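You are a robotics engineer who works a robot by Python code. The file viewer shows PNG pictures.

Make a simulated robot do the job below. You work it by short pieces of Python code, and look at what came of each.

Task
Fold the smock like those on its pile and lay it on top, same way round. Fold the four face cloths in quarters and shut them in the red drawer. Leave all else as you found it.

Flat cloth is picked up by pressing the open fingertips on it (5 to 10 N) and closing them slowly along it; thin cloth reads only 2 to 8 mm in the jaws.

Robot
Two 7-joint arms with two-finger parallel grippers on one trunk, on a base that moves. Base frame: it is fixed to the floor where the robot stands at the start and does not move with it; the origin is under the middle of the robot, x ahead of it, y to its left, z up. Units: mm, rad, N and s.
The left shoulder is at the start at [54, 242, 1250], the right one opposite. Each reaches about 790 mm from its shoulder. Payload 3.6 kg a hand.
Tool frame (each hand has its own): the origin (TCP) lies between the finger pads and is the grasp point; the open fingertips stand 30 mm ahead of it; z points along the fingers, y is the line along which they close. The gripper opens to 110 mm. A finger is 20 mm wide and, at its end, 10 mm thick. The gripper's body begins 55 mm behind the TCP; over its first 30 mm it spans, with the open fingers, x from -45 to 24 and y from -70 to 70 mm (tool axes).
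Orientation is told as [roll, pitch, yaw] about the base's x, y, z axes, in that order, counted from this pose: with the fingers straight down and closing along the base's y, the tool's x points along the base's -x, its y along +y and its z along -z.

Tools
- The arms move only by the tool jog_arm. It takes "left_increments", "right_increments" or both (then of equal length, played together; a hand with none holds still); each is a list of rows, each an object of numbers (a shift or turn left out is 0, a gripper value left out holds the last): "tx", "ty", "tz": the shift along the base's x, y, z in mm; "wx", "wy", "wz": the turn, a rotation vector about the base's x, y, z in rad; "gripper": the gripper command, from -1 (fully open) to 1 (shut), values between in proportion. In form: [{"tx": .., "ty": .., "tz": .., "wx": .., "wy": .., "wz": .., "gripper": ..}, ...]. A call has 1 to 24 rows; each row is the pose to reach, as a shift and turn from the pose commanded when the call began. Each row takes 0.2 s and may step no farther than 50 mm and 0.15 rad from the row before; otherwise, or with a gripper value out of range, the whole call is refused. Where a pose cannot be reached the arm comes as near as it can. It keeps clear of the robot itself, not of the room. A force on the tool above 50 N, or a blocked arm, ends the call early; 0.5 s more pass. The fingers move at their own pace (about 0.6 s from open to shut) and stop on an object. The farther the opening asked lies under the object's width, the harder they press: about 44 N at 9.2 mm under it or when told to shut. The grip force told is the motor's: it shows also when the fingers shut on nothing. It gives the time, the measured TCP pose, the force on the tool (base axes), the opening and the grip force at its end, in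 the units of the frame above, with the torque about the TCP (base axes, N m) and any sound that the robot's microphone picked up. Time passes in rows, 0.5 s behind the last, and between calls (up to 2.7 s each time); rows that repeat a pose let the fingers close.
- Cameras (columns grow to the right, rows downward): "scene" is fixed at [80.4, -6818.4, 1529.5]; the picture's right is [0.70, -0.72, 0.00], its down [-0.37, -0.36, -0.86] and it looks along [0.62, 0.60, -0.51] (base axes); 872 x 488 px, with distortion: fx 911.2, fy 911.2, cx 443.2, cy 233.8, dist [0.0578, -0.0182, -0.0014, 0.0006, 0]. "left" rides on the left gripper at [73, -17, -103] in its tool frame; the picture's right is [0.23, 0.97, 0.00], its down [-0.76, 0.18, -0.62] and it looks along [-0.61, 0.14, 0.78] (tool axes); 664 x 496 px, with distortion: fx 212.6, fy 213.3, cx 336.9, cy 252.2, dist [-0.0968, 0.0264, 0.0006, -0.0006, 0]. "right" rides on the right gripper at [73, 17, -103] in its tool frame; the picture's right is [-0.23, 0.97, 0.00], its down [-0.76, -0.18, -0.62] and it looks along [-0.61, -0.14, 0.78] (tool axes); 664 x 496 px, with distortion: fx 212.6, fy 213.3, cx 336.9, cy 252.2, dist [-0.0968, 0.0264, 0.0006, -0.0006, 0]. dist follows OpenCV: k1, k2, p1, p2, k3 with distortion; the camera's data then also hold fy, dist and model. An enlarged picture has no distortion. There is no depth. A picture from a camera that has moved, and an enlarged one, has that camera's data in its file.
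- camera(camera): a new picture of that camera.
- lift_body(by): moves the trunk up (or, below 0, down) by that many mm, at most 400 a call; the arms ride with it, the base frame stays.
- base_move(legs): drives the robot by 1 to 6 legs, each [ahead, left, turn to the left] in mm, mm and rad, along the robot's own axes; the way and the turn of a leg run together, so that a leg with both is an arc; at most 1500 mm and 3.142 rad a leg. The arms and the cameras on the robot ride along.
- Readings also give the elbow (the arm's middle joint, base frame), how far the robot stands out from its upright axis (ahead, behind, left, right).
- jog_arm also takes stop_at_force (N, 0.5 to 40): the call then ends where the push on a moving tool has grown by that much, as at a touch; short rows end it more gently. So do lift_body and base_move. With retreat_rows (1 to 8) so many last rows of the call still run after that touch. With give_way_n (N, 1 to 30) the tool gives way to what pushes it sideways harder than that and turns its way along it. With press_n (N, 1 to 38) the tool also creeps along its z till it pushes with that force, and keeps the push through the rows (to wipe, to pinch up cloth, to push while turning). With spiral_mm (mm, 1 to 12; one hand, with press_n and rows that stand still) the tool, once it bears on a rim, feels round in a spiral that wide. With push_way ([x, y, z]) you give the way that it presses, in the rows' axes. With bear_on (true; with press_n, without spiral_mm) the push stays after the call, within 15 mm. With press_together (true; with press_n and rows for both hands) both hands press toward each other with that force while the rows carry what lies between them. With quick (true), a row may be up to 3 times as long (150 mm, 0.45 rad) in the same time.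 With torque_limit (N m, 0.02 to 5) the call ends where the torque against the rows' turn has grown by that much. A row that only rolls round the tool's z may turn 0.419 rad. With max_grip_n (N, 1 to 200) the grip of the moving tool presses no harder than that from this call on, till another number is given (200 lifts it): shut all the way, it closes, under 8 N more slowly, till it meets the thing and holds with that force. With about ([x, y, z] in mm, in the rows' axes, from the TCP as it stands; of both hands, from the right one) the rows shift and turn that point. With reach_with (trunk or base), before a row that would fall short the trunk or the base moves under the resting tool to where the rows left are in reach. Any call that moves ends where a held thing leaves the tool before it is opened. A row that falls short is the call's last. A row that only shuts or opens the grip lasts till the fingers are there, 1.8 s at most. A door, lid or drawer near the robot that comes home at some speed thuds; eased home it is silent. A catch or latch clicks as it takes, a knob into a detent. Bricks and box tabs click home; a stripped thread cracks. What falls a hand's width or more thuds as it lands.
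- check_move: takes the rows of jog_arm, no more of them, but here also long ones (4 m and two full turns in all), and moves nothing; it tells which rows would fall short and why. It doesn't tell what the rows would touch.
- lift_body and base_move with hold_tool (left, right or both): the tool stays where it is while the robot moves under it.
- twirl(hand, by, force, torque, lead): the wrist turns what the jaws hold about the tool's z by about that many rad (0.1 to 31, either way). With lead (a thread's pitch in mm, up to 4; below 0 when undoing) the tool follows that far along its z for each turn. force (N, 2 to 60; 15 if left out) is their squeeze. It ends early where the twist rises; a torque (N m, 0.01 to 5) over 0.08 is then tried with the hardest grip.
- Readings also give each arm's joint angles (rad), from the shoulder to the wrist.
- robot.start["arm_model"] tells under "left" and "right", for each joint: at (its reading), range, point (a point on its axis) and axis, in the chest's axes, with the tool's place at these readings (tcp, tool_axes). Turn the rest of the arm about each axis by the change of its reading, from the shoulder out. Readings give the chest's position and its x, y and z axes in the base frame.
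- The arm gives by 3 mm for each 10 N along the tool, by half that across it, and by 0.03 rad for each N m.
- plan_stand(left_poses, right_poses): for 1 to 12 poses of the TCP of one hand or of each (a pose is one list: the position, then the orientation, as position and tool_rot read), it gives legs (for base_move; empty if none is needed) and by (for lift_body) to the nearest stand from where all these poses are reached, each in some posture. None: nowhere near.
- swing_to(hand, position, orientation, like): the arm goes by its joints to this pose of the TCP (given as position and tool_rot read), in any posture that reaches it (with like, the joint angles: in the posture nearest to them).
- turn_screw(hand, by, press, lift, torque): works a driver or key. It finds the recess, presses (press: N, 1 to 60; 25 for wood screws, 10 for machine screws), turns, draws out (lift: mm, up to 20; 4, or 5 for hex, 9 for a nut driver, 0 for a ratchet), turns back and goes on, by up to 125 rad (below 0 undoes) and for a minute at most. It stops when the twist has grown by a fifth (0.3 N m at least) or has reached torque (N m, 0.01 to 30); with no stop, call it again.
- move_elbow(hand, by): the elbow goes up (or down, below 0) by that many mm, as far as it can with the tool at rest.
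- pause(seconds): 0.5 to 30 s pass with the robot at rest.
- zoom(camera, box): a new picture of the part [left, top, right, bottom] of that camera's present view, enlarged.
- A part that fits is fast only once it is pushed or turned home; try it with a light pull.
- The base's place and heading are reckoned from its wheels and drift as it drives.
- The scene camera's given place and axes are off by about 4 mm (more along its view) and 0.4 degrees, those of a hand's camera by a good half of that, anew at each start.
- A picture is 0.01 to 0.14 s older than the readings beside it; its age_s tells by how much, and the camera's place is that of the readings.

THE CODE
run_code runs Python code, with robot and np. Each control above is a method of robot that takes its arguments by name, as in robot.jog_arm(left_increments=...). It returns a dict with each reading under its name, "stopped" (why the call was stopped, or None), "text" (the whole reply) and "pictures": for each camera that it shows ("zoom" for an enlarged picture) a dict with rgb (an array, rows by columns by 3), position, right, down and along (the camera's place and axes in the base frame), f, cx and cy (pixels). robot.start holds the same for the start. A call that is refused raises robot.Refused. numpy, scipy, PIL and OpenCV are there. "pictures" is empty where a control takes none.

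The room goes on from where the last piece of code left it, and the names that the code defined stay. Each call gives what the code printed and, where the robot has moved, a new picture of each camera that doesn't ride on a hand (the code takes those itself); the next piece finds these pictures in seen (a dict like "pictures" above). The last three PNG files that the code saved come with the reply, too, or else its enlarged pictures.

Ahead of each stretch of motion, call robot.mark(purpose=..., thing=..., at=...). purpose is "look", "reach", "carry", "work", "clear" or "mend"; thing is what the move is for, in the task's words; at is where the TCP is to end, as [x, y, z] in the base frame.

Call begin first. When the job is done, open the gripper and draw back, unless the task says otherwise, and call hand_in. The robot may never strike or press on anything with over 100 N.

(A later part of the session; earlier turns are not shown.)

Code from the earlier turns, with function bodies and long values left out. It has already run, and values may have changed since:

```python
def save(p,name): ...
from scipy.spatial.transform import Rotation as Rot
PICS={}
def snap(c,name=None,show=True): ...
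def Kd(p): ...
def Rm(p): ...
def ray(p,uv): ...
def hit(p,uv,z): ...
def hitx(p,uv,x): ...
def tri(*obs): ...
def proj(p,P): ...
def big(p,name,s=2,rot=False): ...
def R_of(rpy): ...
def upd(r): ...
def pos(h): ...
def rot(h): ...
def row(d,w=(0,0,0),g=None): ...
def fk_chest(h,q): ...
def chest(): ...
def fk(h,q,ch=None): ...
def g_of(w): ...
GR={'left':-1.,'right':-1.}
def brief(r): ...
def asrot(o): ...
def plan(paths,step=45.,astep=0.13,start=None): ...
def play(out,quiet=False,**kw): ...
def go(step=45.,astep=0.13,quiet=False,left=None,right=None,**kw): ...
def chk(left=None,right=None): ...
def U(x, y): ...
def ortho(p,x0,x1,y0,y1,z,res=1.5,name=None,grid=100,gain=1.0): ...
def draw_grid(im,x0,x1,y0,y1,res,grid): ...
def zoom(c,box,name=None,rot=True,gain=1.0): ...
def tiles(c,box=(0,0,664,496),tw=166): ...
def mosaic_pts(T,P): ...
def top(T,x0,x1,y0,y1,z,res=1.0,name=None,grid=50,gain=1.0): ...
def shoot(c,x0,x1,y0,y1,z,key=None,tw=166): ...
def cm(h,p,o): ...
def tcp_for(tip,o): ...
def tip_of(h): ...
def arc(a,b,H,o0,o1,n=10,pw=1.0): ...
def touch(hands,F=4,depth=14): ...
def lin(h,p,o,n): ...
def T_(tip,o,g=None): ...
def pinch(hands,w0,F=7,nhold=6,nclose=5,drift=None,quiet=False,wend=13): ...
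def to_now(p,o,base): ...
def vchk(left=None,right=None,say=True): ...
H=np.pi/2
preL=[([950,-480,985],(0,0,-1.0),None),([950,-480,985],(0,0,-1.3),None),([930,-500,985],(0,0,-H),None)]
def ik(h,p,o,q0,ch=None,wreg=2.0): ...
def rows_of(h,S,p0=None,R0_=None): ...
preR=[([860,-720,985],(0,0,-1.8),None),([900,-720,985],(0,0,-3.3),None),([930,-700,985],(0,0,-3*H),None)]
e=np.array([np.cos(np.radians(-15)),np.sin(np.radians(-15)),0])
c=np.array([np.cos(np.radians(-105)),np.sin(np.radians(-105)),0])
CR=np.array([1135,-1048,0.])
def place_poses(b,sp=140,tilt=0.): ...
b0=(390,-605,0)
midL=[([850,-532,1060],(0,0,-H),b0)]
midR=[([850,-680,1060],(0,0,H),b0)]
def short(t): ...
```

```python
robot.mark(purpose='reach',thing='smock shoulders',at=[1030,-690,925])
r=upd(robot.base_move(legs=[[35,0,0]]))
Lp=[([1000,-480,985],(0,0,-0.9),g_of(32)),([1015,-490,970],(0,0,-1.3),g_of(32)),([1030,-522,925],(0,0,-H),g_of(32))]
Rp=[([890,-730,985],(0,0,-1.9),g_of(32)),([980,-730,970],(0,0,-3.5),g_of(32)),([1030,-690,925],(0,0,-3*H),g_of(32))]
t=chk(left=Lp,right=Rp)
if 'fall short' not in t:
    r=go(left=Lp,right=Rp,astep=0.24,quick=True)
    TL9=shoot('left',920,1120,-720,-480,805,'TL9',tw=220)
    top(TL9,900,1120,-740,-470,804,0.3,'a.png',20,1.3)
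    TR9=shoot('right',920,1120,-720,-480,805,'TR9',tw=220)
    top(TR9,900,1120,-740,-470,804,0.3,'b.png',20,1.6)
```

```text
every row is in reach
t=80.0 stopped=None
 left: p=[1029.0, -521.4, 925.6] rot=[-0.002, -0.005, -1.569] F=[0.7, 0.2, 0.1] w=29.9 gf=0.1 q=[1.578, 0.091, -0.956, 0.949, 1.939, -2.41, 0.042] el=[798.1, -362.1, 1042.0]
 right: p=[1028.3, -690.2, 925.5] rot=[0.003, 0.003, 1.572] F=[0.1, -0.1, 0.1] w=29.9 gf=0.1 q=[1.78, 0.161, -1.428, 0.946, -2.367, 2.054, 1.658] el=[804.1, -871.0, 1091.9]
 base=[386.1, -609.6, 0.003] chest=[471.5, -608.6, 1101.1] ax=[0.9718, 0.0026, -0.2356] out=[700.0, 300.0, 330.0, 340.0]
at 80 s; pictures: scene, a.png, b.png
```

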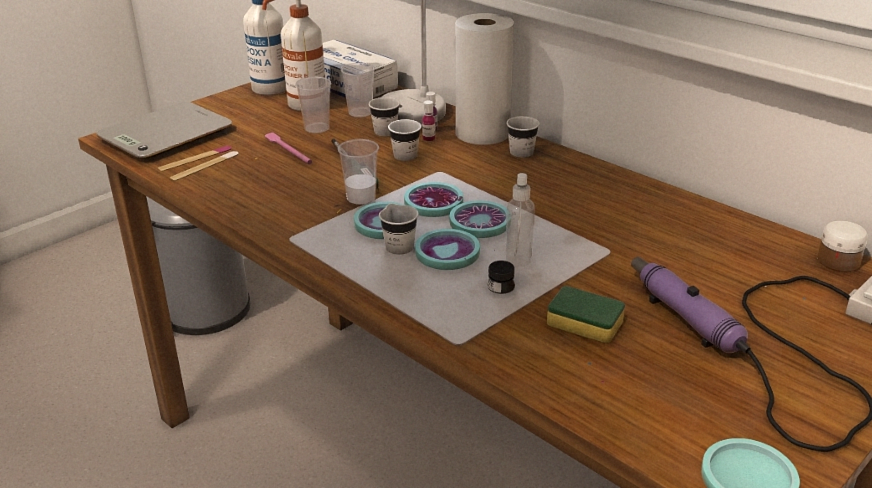

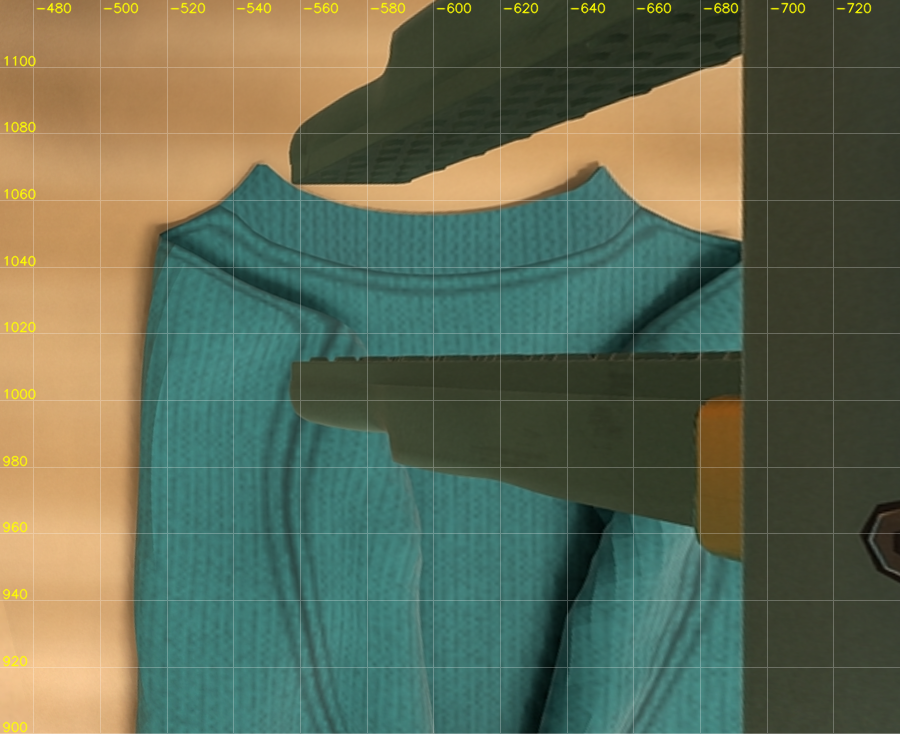

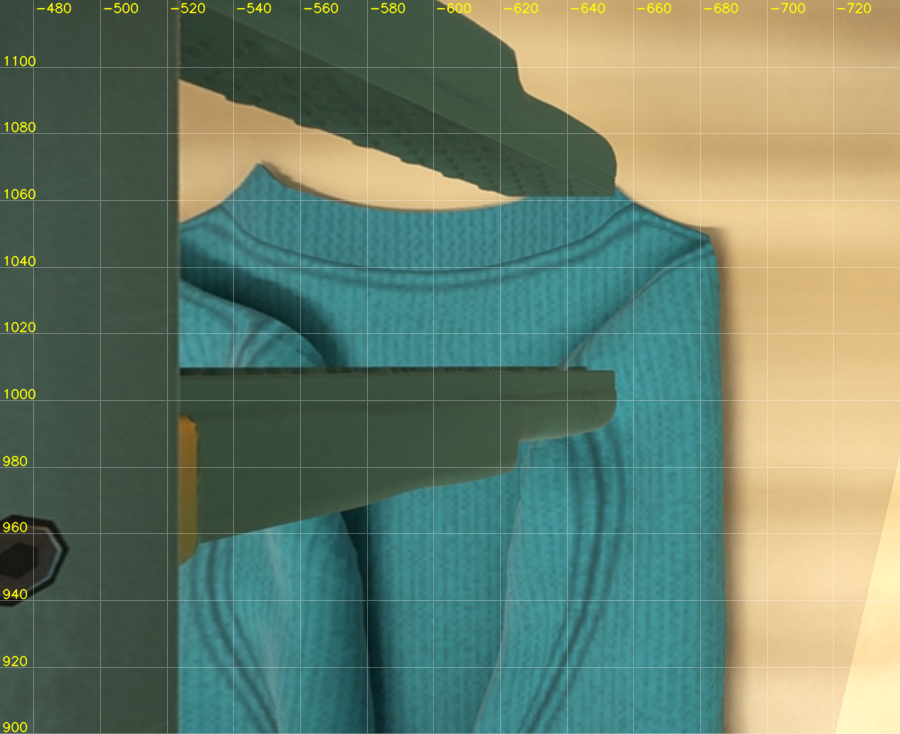

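```python
Lp=[([1040,-528,860],(0,0,-H),g_of(36)),([1040,-528,836],(0,0,-H),g_of(36))]
Rp=[([1040,-675,860],(0,0,H),g_of(36)),([1040,-675,836],(0,0,H),g_of(36))]
t=chk(left=Lp,right=Rp)
if 'fall short' not in t:
    robot.mark(purpose='reach',thing='smock shoulders',at=[1040,-675,833])
    r=go(left=Lp,right=Rp,step=30,quiet=True)
    robot.mark(purpose='work',thing='smock shoulders',at=[1027,-675,832])
    r=pinch(['left','right'],36,8,nhold=7,nclose=5,drift={'left':(-13,0,0),'right':(-13,0,0)})
    zoom('left',[230,120,430,270],'z0',gain=1.3);zoom('right',[230,120,430,270],'z1',gain=1.6)
```

```text
every row is in reach
t=84.6 stopped=None
 left: p=[1027.5, -528.8, 833.4] rot=[0.01, 0.0, -1.573] F=[2.4, -0.7, 8.3] w=5.1 gf=6.7 q=[1.415, 0.063, -0.963, 0.911, 1.639, -2.15, -0.166] el=[785.1, -370.0, 993.1]
 right: p=[1027.4, -674.1, 831.6] rot=[-0.003, -0.009, 1.567] F=[2.3, 0.8, 7.7] w=2.0 gf=44.5 q=[1.604, 0.105, -1.417, 0.874, -2.396, 1.855, 1.745] el=[798.9, -852.8, 1036.9]
 base=[386.1, -609.6, 0.003] chest=[470.7, -608.8, 1101.2] ax=[0.9721, 0.0026, -0.2345] out=[700.0, 300.0, 320.0, 320.0]
at 85 s; pictures: scene, z0.png, z1.png
```

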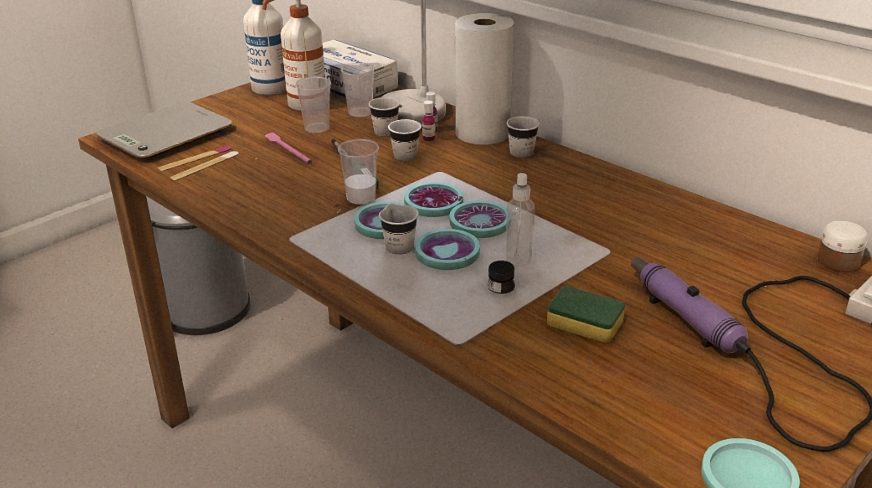

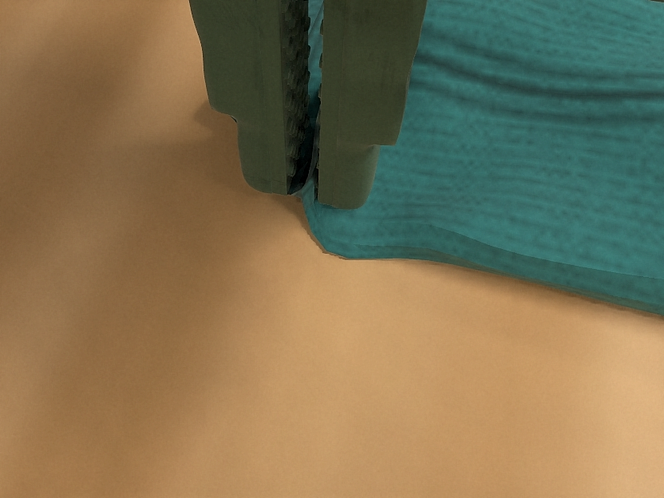

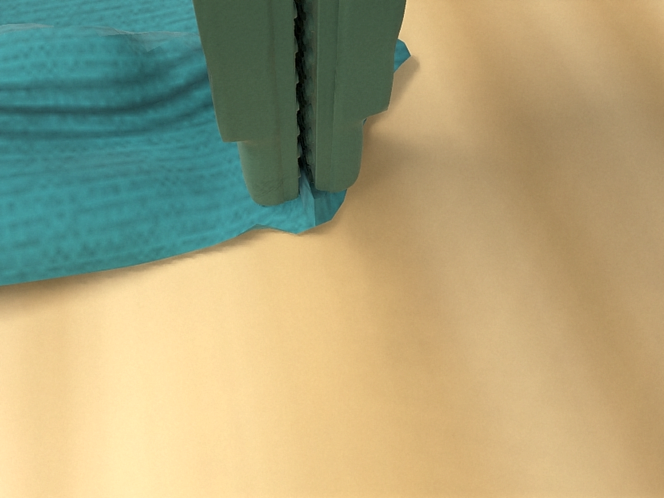

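```python
oLf=Rot.from_euler('y',-0.25)*R_of((0,0,-H));oRf=Rot.from_euler('y',-0.25)*R_of((0,0,H))
WL=arc(tip_of('left'),(703,-525,822),140,rot('left'),oLf,n=14)
WR=arc(tip_of('right'),(703,-670,822),140,rot('right'),oRf,n=14)
t=chk(left=WL,right=WR)
robot.mark(purpose='work',thing='smock cross fold',at=list(WR[-1][0]))
r=go(left=WL[:4],right=WR[:4])
L5=snap('left','L5',False);R5=snap('right','R5',False)
big(L5,'a.png',1.5,True);big(R5,'b.png',1.5,True)
```

```text
left hand would fall short: row 12, 13, 14 (row 12: joint 4 at its end (1 is at the shoulder); short by 6.0 mm and 0.0 rad; the last pose is in reach with the trunk moved by 50.0 mm; with reach_with the robot looks for a place from which the rows are in reach)
t=86.3 stopped=None
 left: p=[964.8, -527.5, 941.6] rot=[0.045, 0.002, -1.574] F=[0.3, -0.1, 0.2] w=5.1 gf=5.9 q=[1.573, 0.269, -1.089, 1.417, 2.178, -2.464, 0.403] el=[792.0, -308.0, 1038.0]
 right: p=[964.2, -674.5, 940.5] rot=[-0.049, -0.006, 1.567] F=[0.6, 0.1, -0.3] w=2.0 gf=43.9 q=[1.772, 0.304, -1.405, 1.403, -2.382, 2.087, 1.955] el=[797.0, -914.9, 1090.0]
 base=[386.1, -609.6, 0.003] chest=[472.0, -608.6, 1101.0] ax=[0.9718, 0.0026, -0.2358] out=[630.0, 300.0, 380.0, 380.0]
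at 86 s; pictures: scene, a.png, b.png
```

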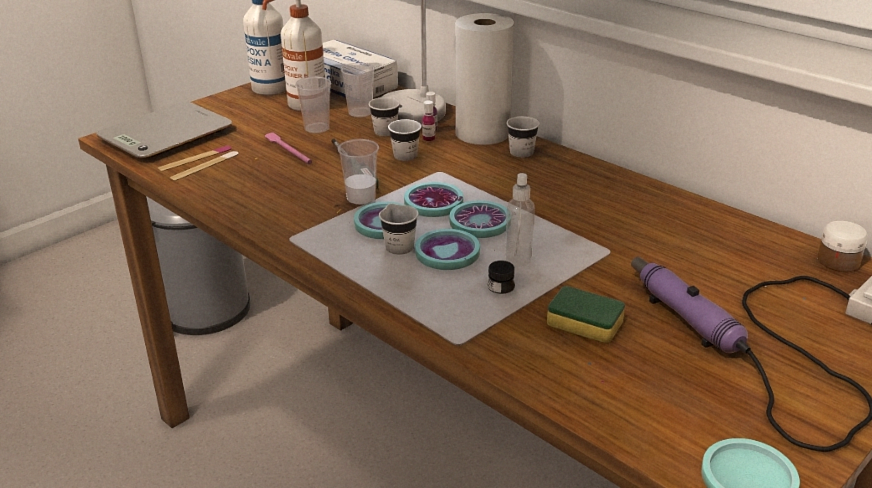

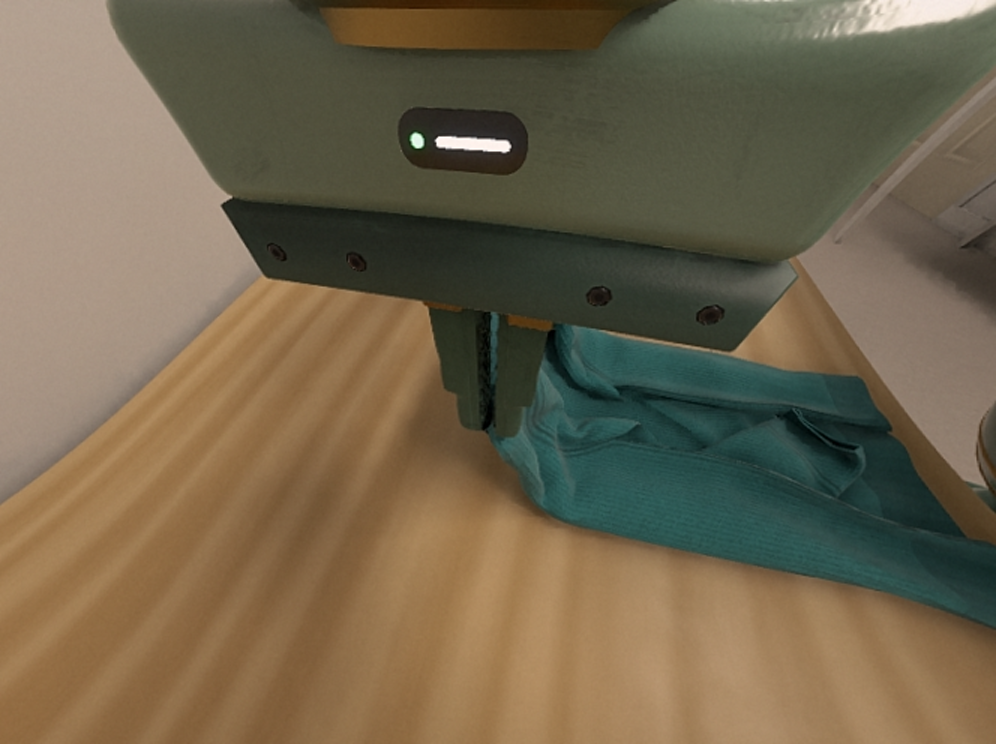

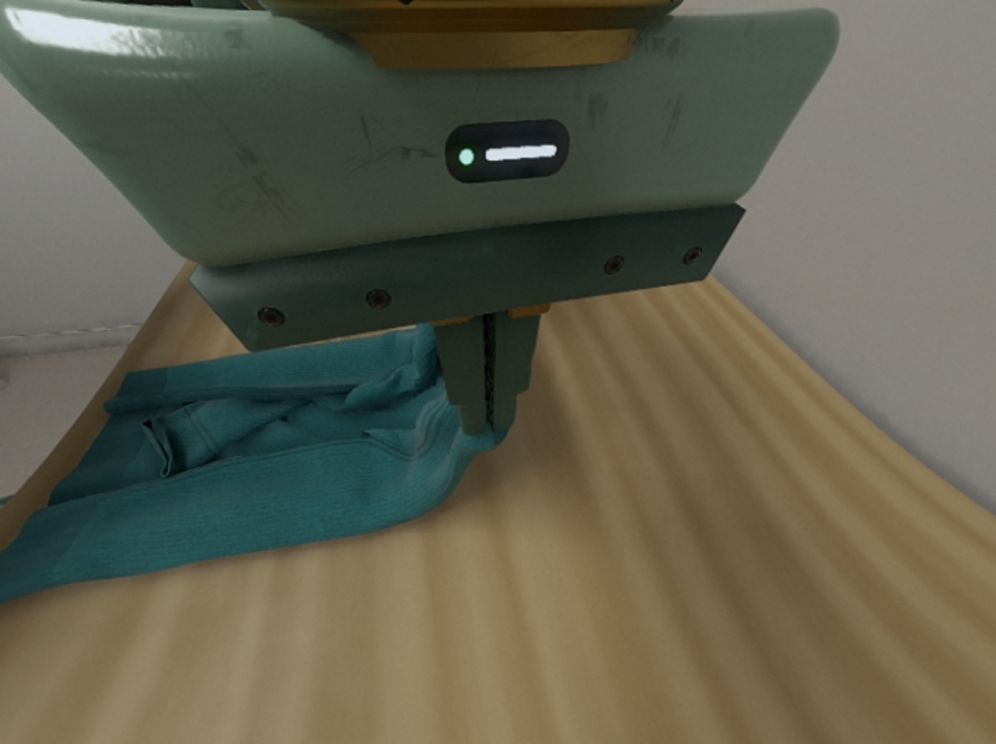

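```python
for lean in (-0.15,-0.08,0.0):
    oLf=Rot.from_euler('y',lean)*R_of((0,0,-H));oRf=Rot.from_euler('y',lean)*R_of((0,0,H))
    WL=arc((1027.5,-528.8,803),(701,-524,820),140,(0,0,-H),oLf,n=14)[4:]
    WR=arc((1027.4,-674.1,802),(701,-670,820),140,(0,0,H),oRf,n=14)[4:]
    t=chk(left=WL,right=WR)
    if 'fall short' not in t: break
if 'fall short' not in t:
    robot.mark(purpose='work',thing='smock cross fold',at=list(WR[-1][0]))
    r=go(left=WL,right=WR)
    L10=snap('left','L10',False);R10=snap('right','R10',False)
    big(L10,'a.png',2,True);big(R10,'b.png',2,True)
```

```text
every row is in reach
t=88.9 stopped=None
 left: p=[695.4, -524.1, 849.8] rot=[0.148, -0.002, -1.566] F=[0.3, -0.9, 1.9] w=5.1 gf=6.2 q=[1.447, 0.456, -1.538, 2.506, 1.965, -2.286, 1.25] el=[764.1, -254.9, 993.9]
 right: p=[696.2, -669.5, 850.3] rot=[-0.146, 0.004, 1.576] F=[0.2, 0.6, 1.0] w=2.0 gf=44.0 q=[1.508, 0.368, -1.585, 2.447, -2.768, 2.224, 2.815] el=[779.1, -934.9, 1007.2]
 base=[386.1, -609.6, 0.003] chest=[471.1, -608.7, 1101.5] ax=[0.972, 0.0026, -0.2351] out=[470.0, 300.0, 420.0, 390.0]
at 89 s; pictures: scene, a.png, b.png
```

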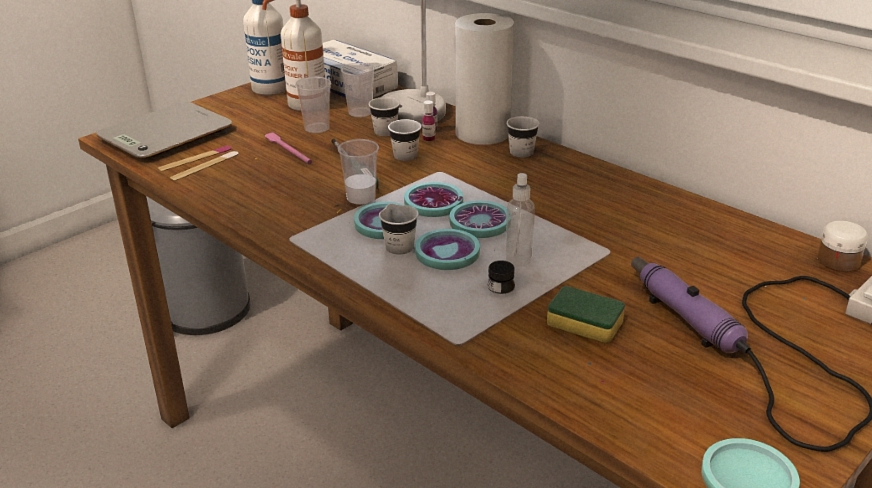

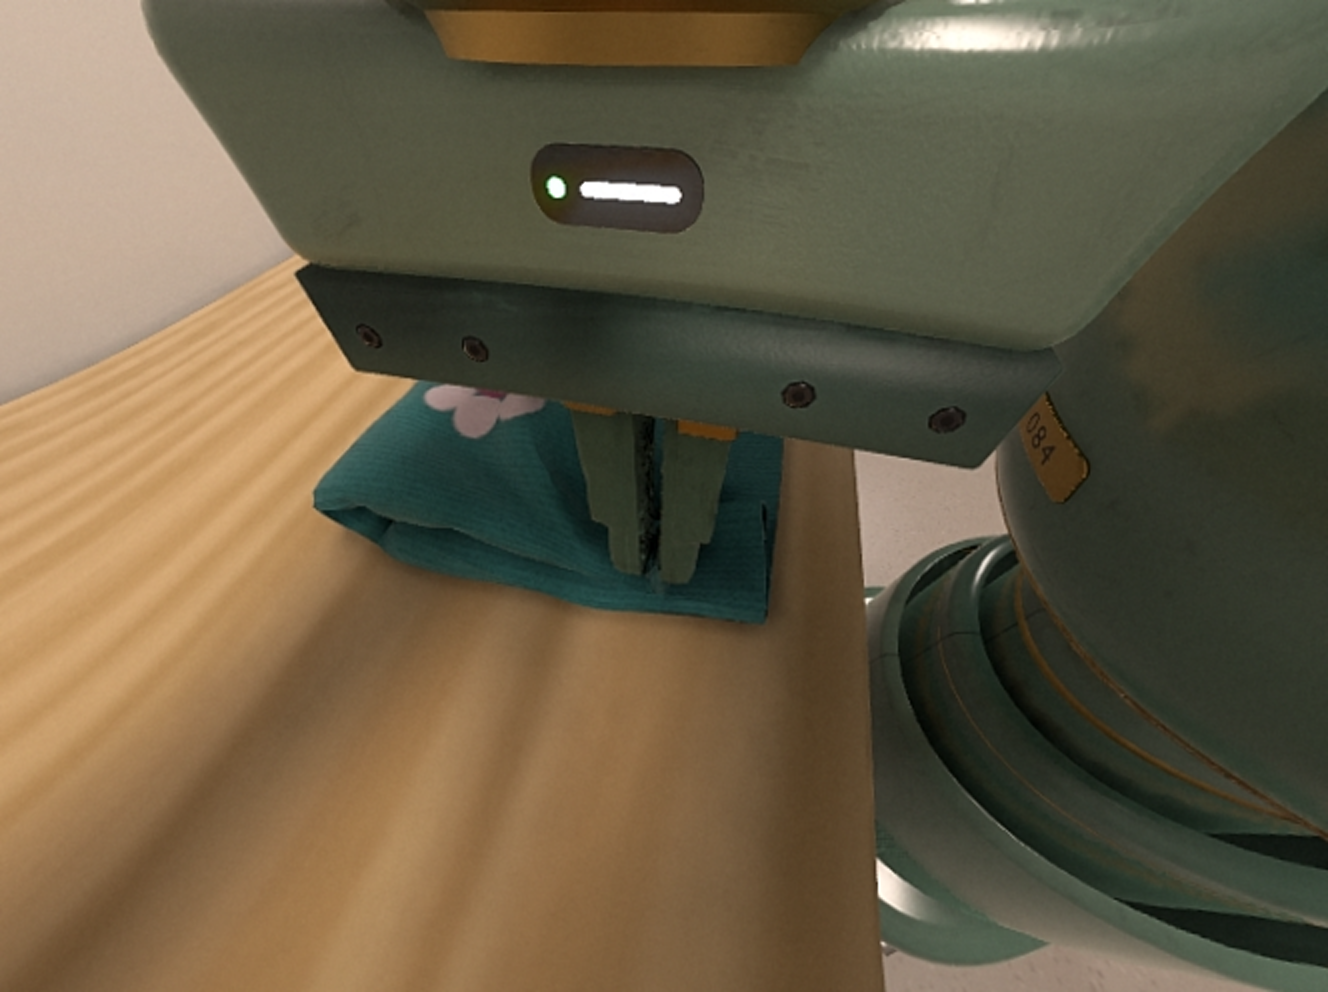

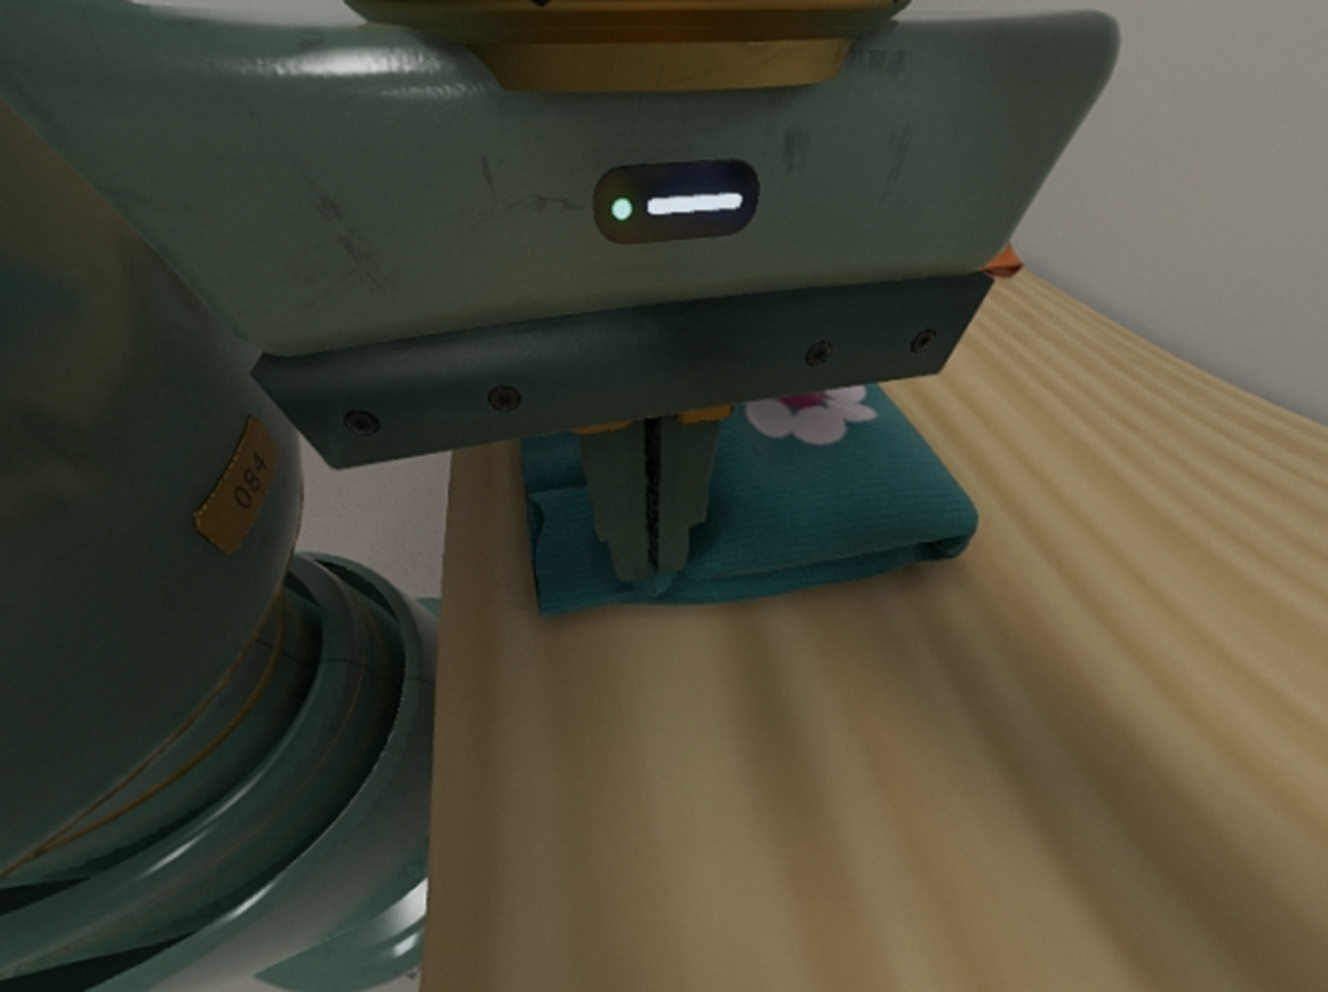

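```python
print('label',tri((L10,U(1040,441)),(R10,U(252,482))))
print('ring seam',tri((L10,U(975,632)),(R10,U(325,660))),tri((L10,U(898,655)),(R10,U(404,679))))
for n,p,uv,z in [('hemL',L10,(766,622),803),('hemR',R10,(541,614),803),('creaseL',L10,(314,503),818),('creaseR',R10,(978,520),818),('edge',L10,(866,620),802),('edge',R10,(441,610),802)]:
    print(n,hit(p,U(*uv),z))
# silhouette of the trunk in the plane y = trunk middle
def hity(p,uv,y):
    o=np.array(p['position'],float); v=ray(p,uv); return o+v*(y-o[1])/v[1]
for uv in [(998,470),(1003,520),(1020,565),(960,545),(905,575),(875,610)]: print(hity(L10,U(*uv),-609))
```

```text
label (array([ 547. , -609.2,  806.7]), [0.7, 0.7])
ring seam (array([ 493.8, -609.8,  610.2]), [0.3, 0.3]) (array([ 529.9, -609.7,  542.6]), [0.9, 0.9])
hemL [ 657.7 -512.3  803. ]
hemR [ 659.4 -679.2  803. ]
creaseL [ 873.7 -525.8  818. ]
creaseR [ 857.4 -674.4  818. ]
edge [ 624.2 -518.6  802. ]
edge [ 625.2 -672.4  802. ]
[ 555.2 -609.   787.6]
[ 537.  -609.   750.5]
[ 509.7 -609.   709.6]
[ 548.4 -609.   723.9]
[ 567.  -609.   683.8]
[ 572.  -609.   627.6]
at 89 s; pictures: none, as the robot has not moved
```

```python
pl,pr=pos('left'),pos('right')
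robot.mark(purpose='clear',thing='smock',at=list(pr+[0,0,50]))
r=go(left=[(pl,None,g_of(22)),(pl+[0,0,14],None,g_of(32)),(pl+[6,0,55],(0,0,-H),g_of(36))],right=[(pr,None,g_of(22)),(pr+[0,0,14],None,g_of(32)),(pr+[6,0,55],(0,0,H),g_of(36))],quiet=True)
robot.mark(purpose='reach',thing='folded smock',at=[840,-685,960])
r=go(left=[([835,-515,960],(0,0,-H),g_of(66))],right=[([835,-685,960],(0,0,H),g_of(66))])
TL9=shoot('left',630,900,-720,-480,812,'TL11',tw=220)
top(TL9,620,920,-740,-460,818,0.3,'a.png',20,1.3)
TR9=shoot('right',630,900,-720,-480,812,'TR11',tw=220)
top(TR9,620,920,-740,-460,818,0.3,'b.png',20,1.6)
```

```text
t=92.4 stopped=None
 left: p=[835.8, -515.0, 961.0] rot=[-0.006, 0.0, -1.569] F=[0.3, -0.1, 0.3] w=66.0 gf=0.0 q=[1.682, 0.49, -1.251, 1.969, 2.45, -2.353, 0.768] el=[776.0, -244.0, 1071.0]
 right: p=[835.1, -684.7, 960.2] rot=[0.002, -0.003, 1.571] F=[-0.2, 0.3, 0.2] w=66.0 gf=0.0 q=[1.747, 0.463, -1.33, 1.95, -2.339, 2.238, 2.257] el=[783.0, -962.9, 1086.9]
 base=[386.1, -609.6, 0.003] chest=[470.7, -608.2, 1102.3] ax=[0.9722, 0.0026, -0.2339] out=[510.0, 300.0, 430.0, 420.0]
at 92 s; pictures: scene, a.png, b.png
```

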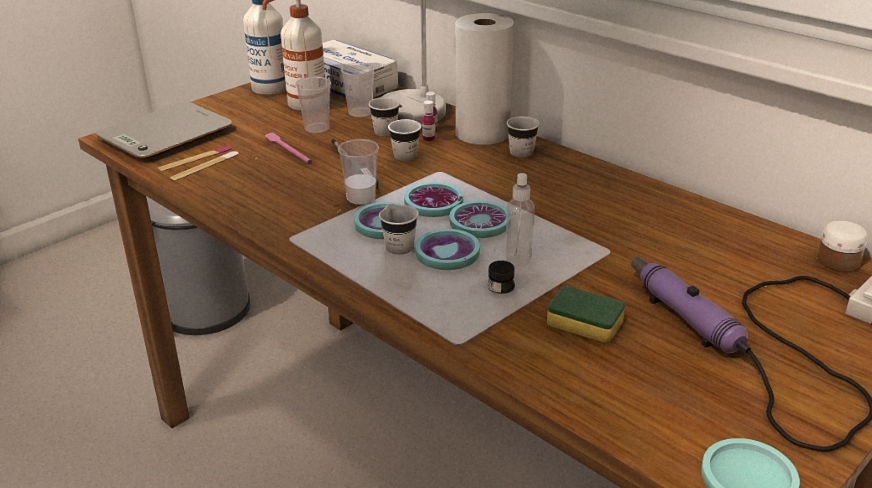

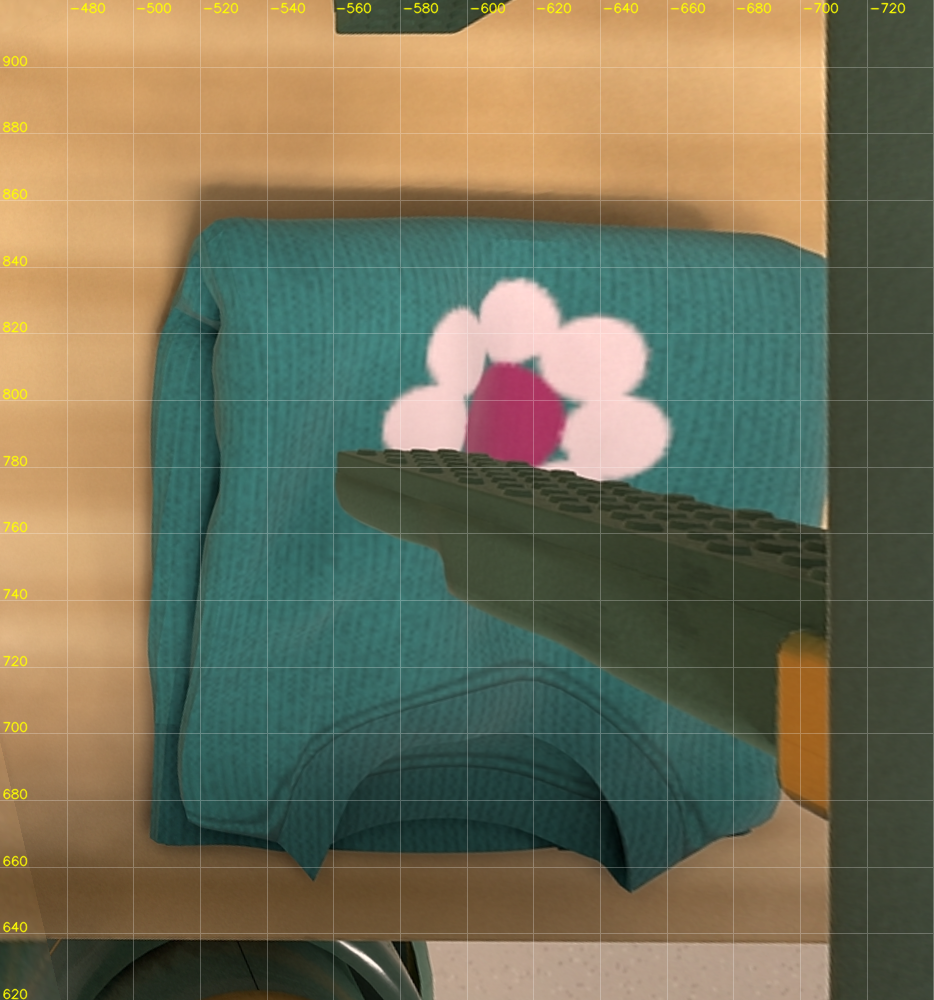

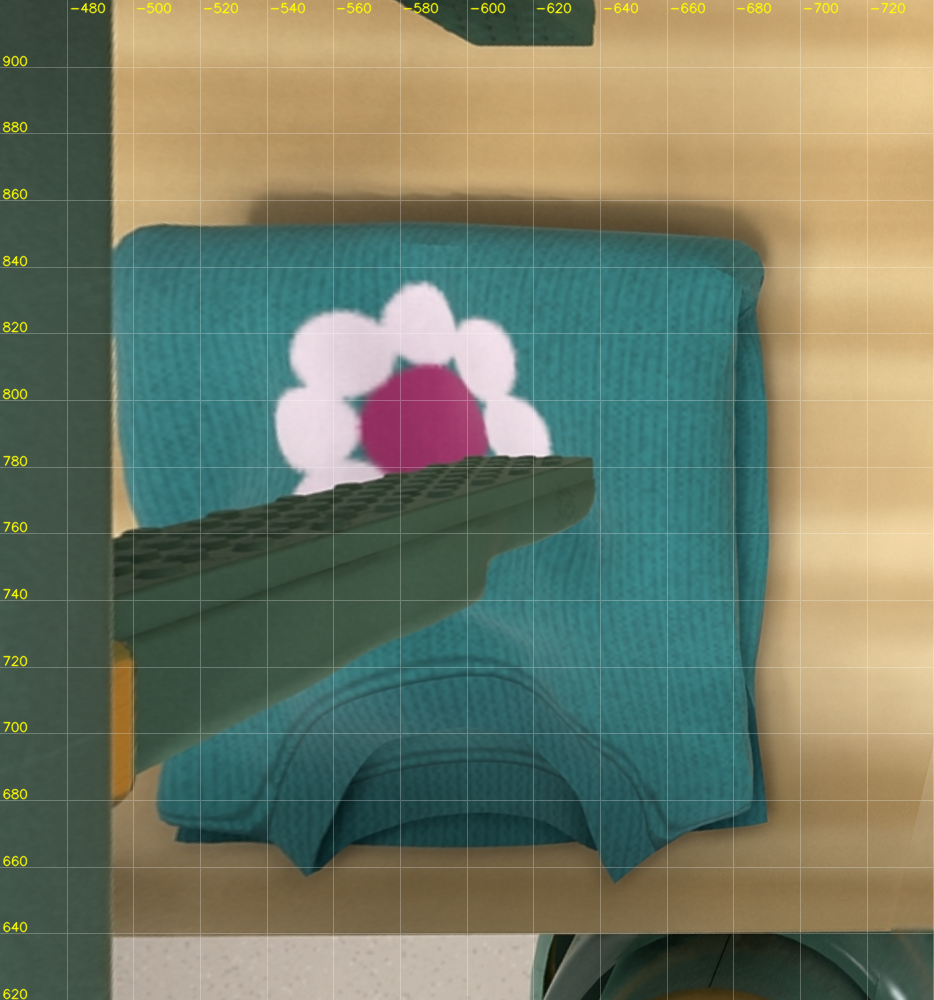

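```python
def ori_pair(yaw,tilt,lean):
    "yaw: left hand's yaw; tilt: forward about closing axis; lean: body toward the crease side"
    oL=Rot.from_euler('z',yaw)*Rot.from_euler('y',-tilt)*Rot.from_euler('x',-lean)
    return oL,oL*Rot.from_euler('z',np.pi)
def place_poses(b,sp=140,tilt=0.,path=((190,1045,0),(100,1000,0.05),(30,862,0.2))):
    Lq=[];Rq=[]
    for s,z,lean in path:
        oL,oR=ori_pair(np.radians(-15),tilt,lean);m=CR+c*s+[0,0,z]
        Lq.append((tcp_for(m-e*sp/2,oL),oL,b));Rq.append((tcp_for(m+e*sp/2,oR),oR,b))
    return Lq,Rq
mL=[([850,-533,1060],(0,0,-H),None),([900,-600,1070],(0,0,-0.9),None)];mR=[([850,-673,1060],(0,0,H),None),([985,-710,1070],(0,0,np.pi-0.9),None)]
for b in [(430,-1060,0.0),(430,-1060,0.08),(430,-1080,0.08),(430,-1040,0.05),(425,-1100,0.15)]:
    for tilt in (0.4,0.55):
        Lq,Rq=place_poses(b,140,tilt);print(b,tilt,short(vchk(mL+Lq,mR+Rq,False)))
# floor plan of the base from the pictures
print([hit(PICS['TL7'][0],tuple(proj(PICS['TL7'][0],np.array([x,y,803.]))),z) for x,y,z in [(609,-690,100),(603,-643,60),(603,-732,60)]])
```

```text
(430, -1060, 0.0) 0.4 right hand : row 5 (row 5: the arm is stretched; short by 118.0 mm and 0.122 rad; the last pose is in reach with the tr
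(430, -1060, 0.0) 0.55 right hand : row 5 (row 5: the arm is stretched; short by 53.0 mm and 0.052 rad; the last pose is in reach with the tru
(430, -1060, 0.08) 0.4 left hand : row 3 (row 3: joint 2 at its end (1 is at the shoulder); short by 12.0 mm and 0.035 rad; another posture of | right hand : row 5 (row 5: the arm is stretched; short by 57.0 mm and 0.052 rad; the last pose is in reach with the tru
(430, -1060, 0.08) 0.55 right hand : row 5 (row 5: the arm is stretched; short by 8.0 mm and 0.0 rad; the last pose is in reach with the trunk 
(430, -1080, 0.08) 0.4 right hand : row 5 (row 5: the arm is stretched; short by 77.0 mm and 0.07 rad; the last pose is in reach with the trun
(430, -1080, 0.08) 0.55 right hand : row 5 (row 5: the arm is stretched; short by 26.0 mm and 0.017 rad; the last pose is in reach with the tru
(430, -1040, 0.05) 0.4 left hand : row 3 (row 3: joint 2 at its end (1 is at the shoulder); short by 20.0 mm and 0.07 rad; another posture of  | right hand : row 5 (row 5: the arm is stretched; short by 58.0 mm and 0.052 rad; the last pose is in reach with the tru
(430, -1040, 0.05) 0.55 right hand : row 5 (row 5: the arm is stretched; short by 6.0 mm and 0.0 rad; the last pose is in reach with the trunk 
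(425, -1100, 0.15) 0.4 left hand : row 3 (row 3: joint 2 at its end (1 is at the shoulder); short by 6.0 mm and 0.017 rad; another posture of  | right hand : row 5 (row 5: the arm is stretched; short by 63.0 mm and 0.052 rad; the last pose is in reach with the tru
(425, -1100, 0.15) 0.55 right hand : row 5 (row 5: the arm is stretched; short by 15.0 mm and 0.017 rad; the last pose is in reach with the tru
[array([ 539.6, -641.3,  100. ]), array([ 510.6, -442.2,   60. ]), array([ 510.6, -814. ,   60. ])]
at 92 s; pictures: scene
```

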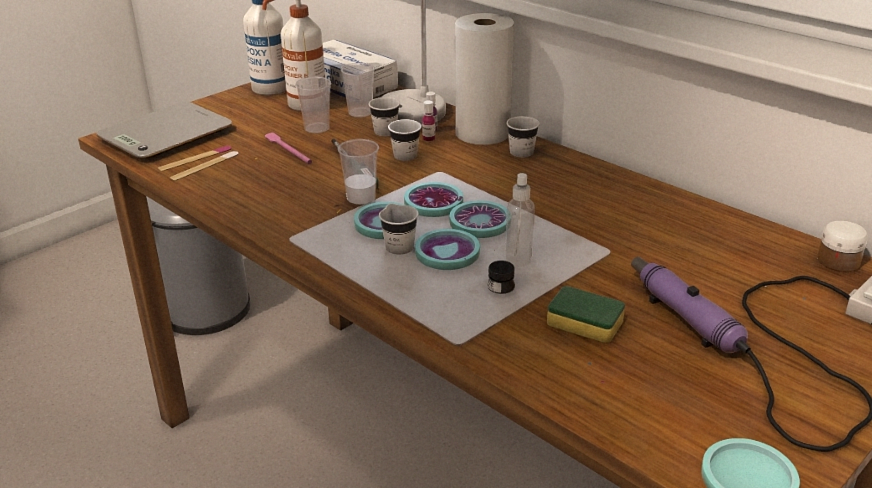

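```python
path=((180,1045,0),(100,1000,0.0),(30,862,0.1))
for b in [(430,-1060,0.12),(430,-1045,0.10),(430,-1075,0.16),(430,-1060,0.16)]:
    for tilt in (0.5,0.6):
        Lq,Rq=place_poses(b,136,tilt,path);print(b,tilt,short(vchk(mL+Lq,mR+Rq,False)))
```

```text
(430, -1060, 0.12) 0.5 left hand : row 3 (row 3: joint 2 at its end (1 is at the shoulder); short by 4.0 mm and 0.017 rad; another posture of 
(430, -1060, 0.12) 0.6 OK
(430, -1045, 0.1) 0.5 left hand : row 3 (row 3: joint 2 at its end (1 is at the shoulder); short by 12.0 mm and 0.035 rad; the last pose is i
(430, -1045, 0.1) 0.6 OK
(430, -1075, 0.16) 0.5 left hand : row 3 (row 3: joint 2 at its end (1 is at the shoulder); short by 6.0 mm and 0.017 rad; the last pose is in
(430, -1075, 0.16) 0.6 OK
(430, -1060, 0.16) 0.5 left hand : row 3 (row 3: joint 2 at its end (1 is at the shoulder); short by 23.0 mm and 0.07 rad; the last pose is in
(430, -1060, 0.16) 0.6 left hand : row 3 (row 3: joint 2 at its end (1 is at the shoulder); short by 5.0 mm and 0.017 rad; the last pose is in
at 92 s; pictures: scene
```

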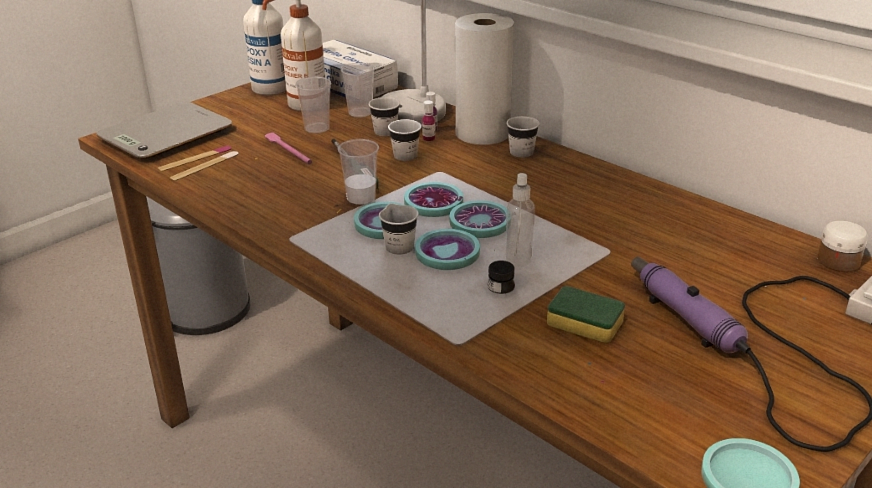

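```python
def pinch(hands,w0,F=7,nhold=6,nclose=5,drift=None,quiet=False,wend=13,**kw):
    args={}
    for h in hands:
        w=w0[h] if isinstance(w0,dict) else w0
        d=np.array((drift or {}).get(h,(0,0,0)),float)
        rows=[row((0,0,0),g=g_of(w))]*nhold
        for i in range(nclose):
            wi=w+(wend-w)*(i+1)/nclose
            rows.append(row(d*(w-wi)/w,g=g_of(wi)))
        rows+=[row(d*(1-wend/w/2),g=1),row(d,g=1),row(d,g=1)]
        args[h+'_increments']=rows;GR[h]=1.
    r=upd(robot.jog_arm(press_n=F,**args,**kw))
    if not quiet: brief(r)
    return r
oL,oR=ori_pair(-H,0.22,0.12)
Lp=[T_((835,-535,850),oL,g_of(50)),T_((835,-535,817),oL,g_of(50))]
Rp=[T_((832,-671,850),oR,g_of(50)),T_((832,-671,816),oR,g_of(50))]
t=chk(left=Lp,right=Rp)
if 'fall short' not in t:
    robot.mark(purpose='reach',thing='folded smock',at=list(Rp[-1][0]))
    r=go(left=Lp,right=Rp,step=20)
    zoom('left',[200,100,460,295],'z2',gain=1.3)
    robot.mark(purpose='work',thing='folded smock',at=list(Rp[-1][0]-[15,0,6]))
    r=pinch(['left','right'],50,9,nhold=9,nclose=6,drift={'left':(-15,0,0),'right':(-15,0,0)},push_way=[0,0,-1],wend=18)
    zoom('left',[200,100,460,295],'z0',gain=1.3);zoom('right',[200,100,460,295],'z1',gain=1.6)
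```

```text
every row is in reach
t=94.3 stopped=None
 left: p=[838.1, -528.2, 845.8] rot=[-0.113, -0.224, -1.569] F=[0.3, 0.0, 1.8] w=50.0 gf=0.0 q=[1.185, 0.489, -1.03, 1.909, 2.065, -2.187, 0.422] el=[730.9, -242.0, 943.1]
 right: p=[834.8, -664.1, 844.8] rot=[0.114, 0.223, 1.569] F=[0.0, -0.3, 1.9] w=50.7 gf=0.1 q=[1.618, 0.271, -1.567, 1.719, -2.468, 2.236, 2.246] el=[794.0, -905.0, 1040.0]
 base=[386.1, -609.6, 0.003] chest=[470.6, -608.3, 1102.5] ax=[0.9723, 0.0026, -0.2337] out=[530.0, 300.0, 440.0, 350.0]
t=98.4 stopped=None
 left: p=[824.4, -528.4, 843.7] rot=[-0.108, -0.229, -1.568] F=[2.9, -0.4, 9.6] w=11.2 gf=43.8 q=[1.171, 0.51, -1.042, 1.967, 2.047, -2.166, 0.447] el=[727.0, -236.1, 940.8]
 right: p=[821.7, -663.8, 843.7] rot=[0.105, 0.222, 1.571] F=[3.2, 0.9, 10.3] w=11.6 gf=44.5 q=[1.607, 0.281, -1.566, 1.777, -2.48, 2.239, 2.29] el=[792.0, -908.2, 1037.0]
 base=[386.1, -609.6, 0.003] chest=[470.3, -608.2, 1102.4] ax=[0.9724, 0.0025, -0.2334] out=[520.0, 300.0, 450.0, 350.0]
at 99 s; pictures: scene, z2.png, z0.png, z1.png
```

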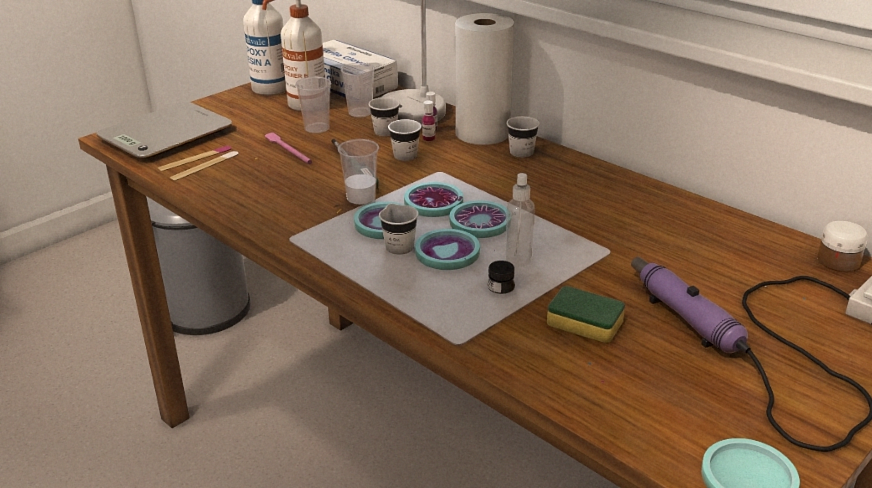

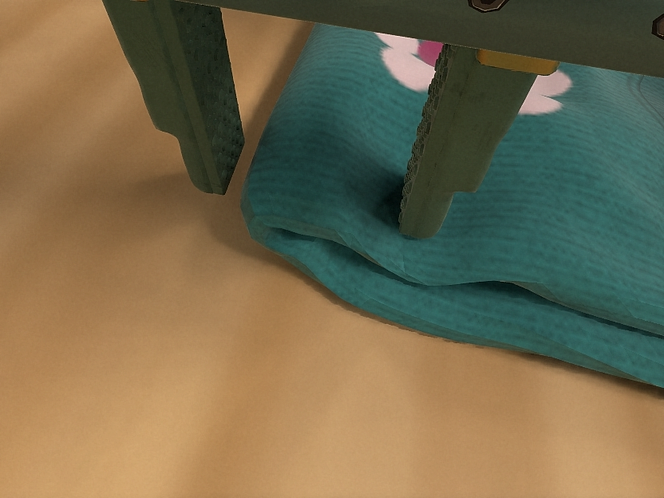

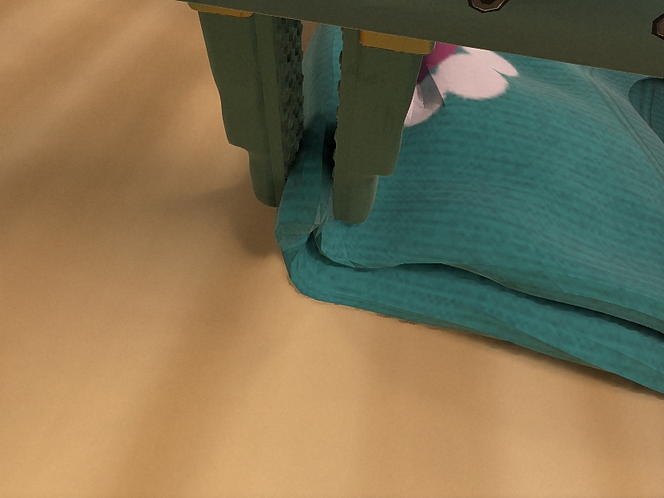

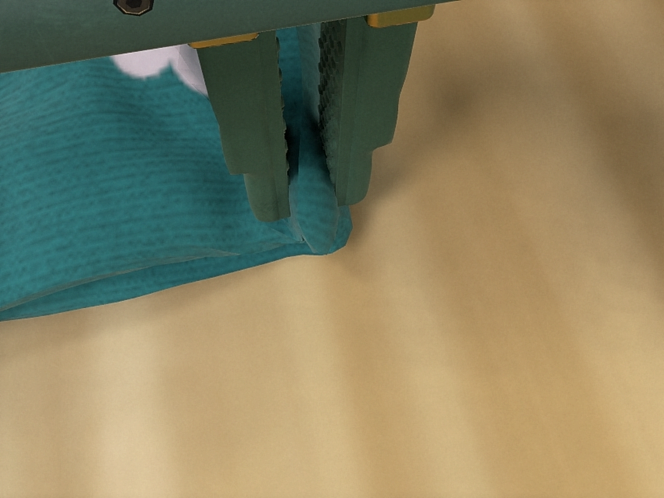

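```python
tl,tr=tip_of('left'),tip_of('right');print(tl,tr)
SP=np.linalg.norm((tl-tr)[:2])
def pair(m,yaw,tilt,lean,g=None,sp=None):
    sp=sp or SP
    oL,oR=ori_pair(yaw,tilt,lean);ee=np.array([np.cos(yaw),np.sin(yaw),0])
    return T_(np.array(m,float)-ee*sp/2,oL,g),T_(np.array(m,float)+ee*sp/2,oR,g)
m0=(tl+tr)/2
P=[pair(m0+[-3,0,40],-H,0.22,0.1),pair(m0+[-5,0,120],-H,0.22,0.05),pair(m0+[10,0,200],-H,0.22,0),pair(m0+[50,0,260],-H+0.05,0.25,0)]
Lp=[a for a,b in P];Rp=[b for a,b in P]
t=chk(left=Lp,right=Rp)
if 'fall short' not in t:
    robot.mark(purpose='carry',thing='folded smock',at=list(Rp[-1][0]))
    r=go(left=Lp,right=Rp,step=25)
    L5=snap('left','L12',False);R5=snap('right','R12',False)
    big(L5,'a.png',1.5,True);big(R5,'b.png',1.5,True)
```

```text
[ 821.2 -535.2  814.7] [ 818.6 -670.4  814.6]
every row is in reach
t=102.9 stopped=None
 left: p=[864.9, -528.1, 1099.5] rot=[-0.002, -0.241, -1.527] F=[0.0, -0.7, -0.4] w=10.9 gf=43.5 q=[1.918, 0.476, -1.1, 1.735, 2.67, -2.307, 0.667] el=[775.0, -246.0, 1142.9]
 right: p=[871.5, -664.2, 1100.3] rot=[0.011, 0.25, 1.618] F=[0.3, 0.6, -0.8] w=11.2 gf=43.9 q=[2.285, 0.204, -1.599, 1.477, -2.155, 2.484, 1.831] el=[767.9, -884.1, 1240.0]
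 base=[386.1, -609.6, 0.003] chest=[471.2, -608.4, 1102.1] ax=[0.9721, 0.0026, -0.2345] out=[540.0, 300.0, 440.0, 340.0]
at 103 s; pictures: scene, a.png, b.png
```

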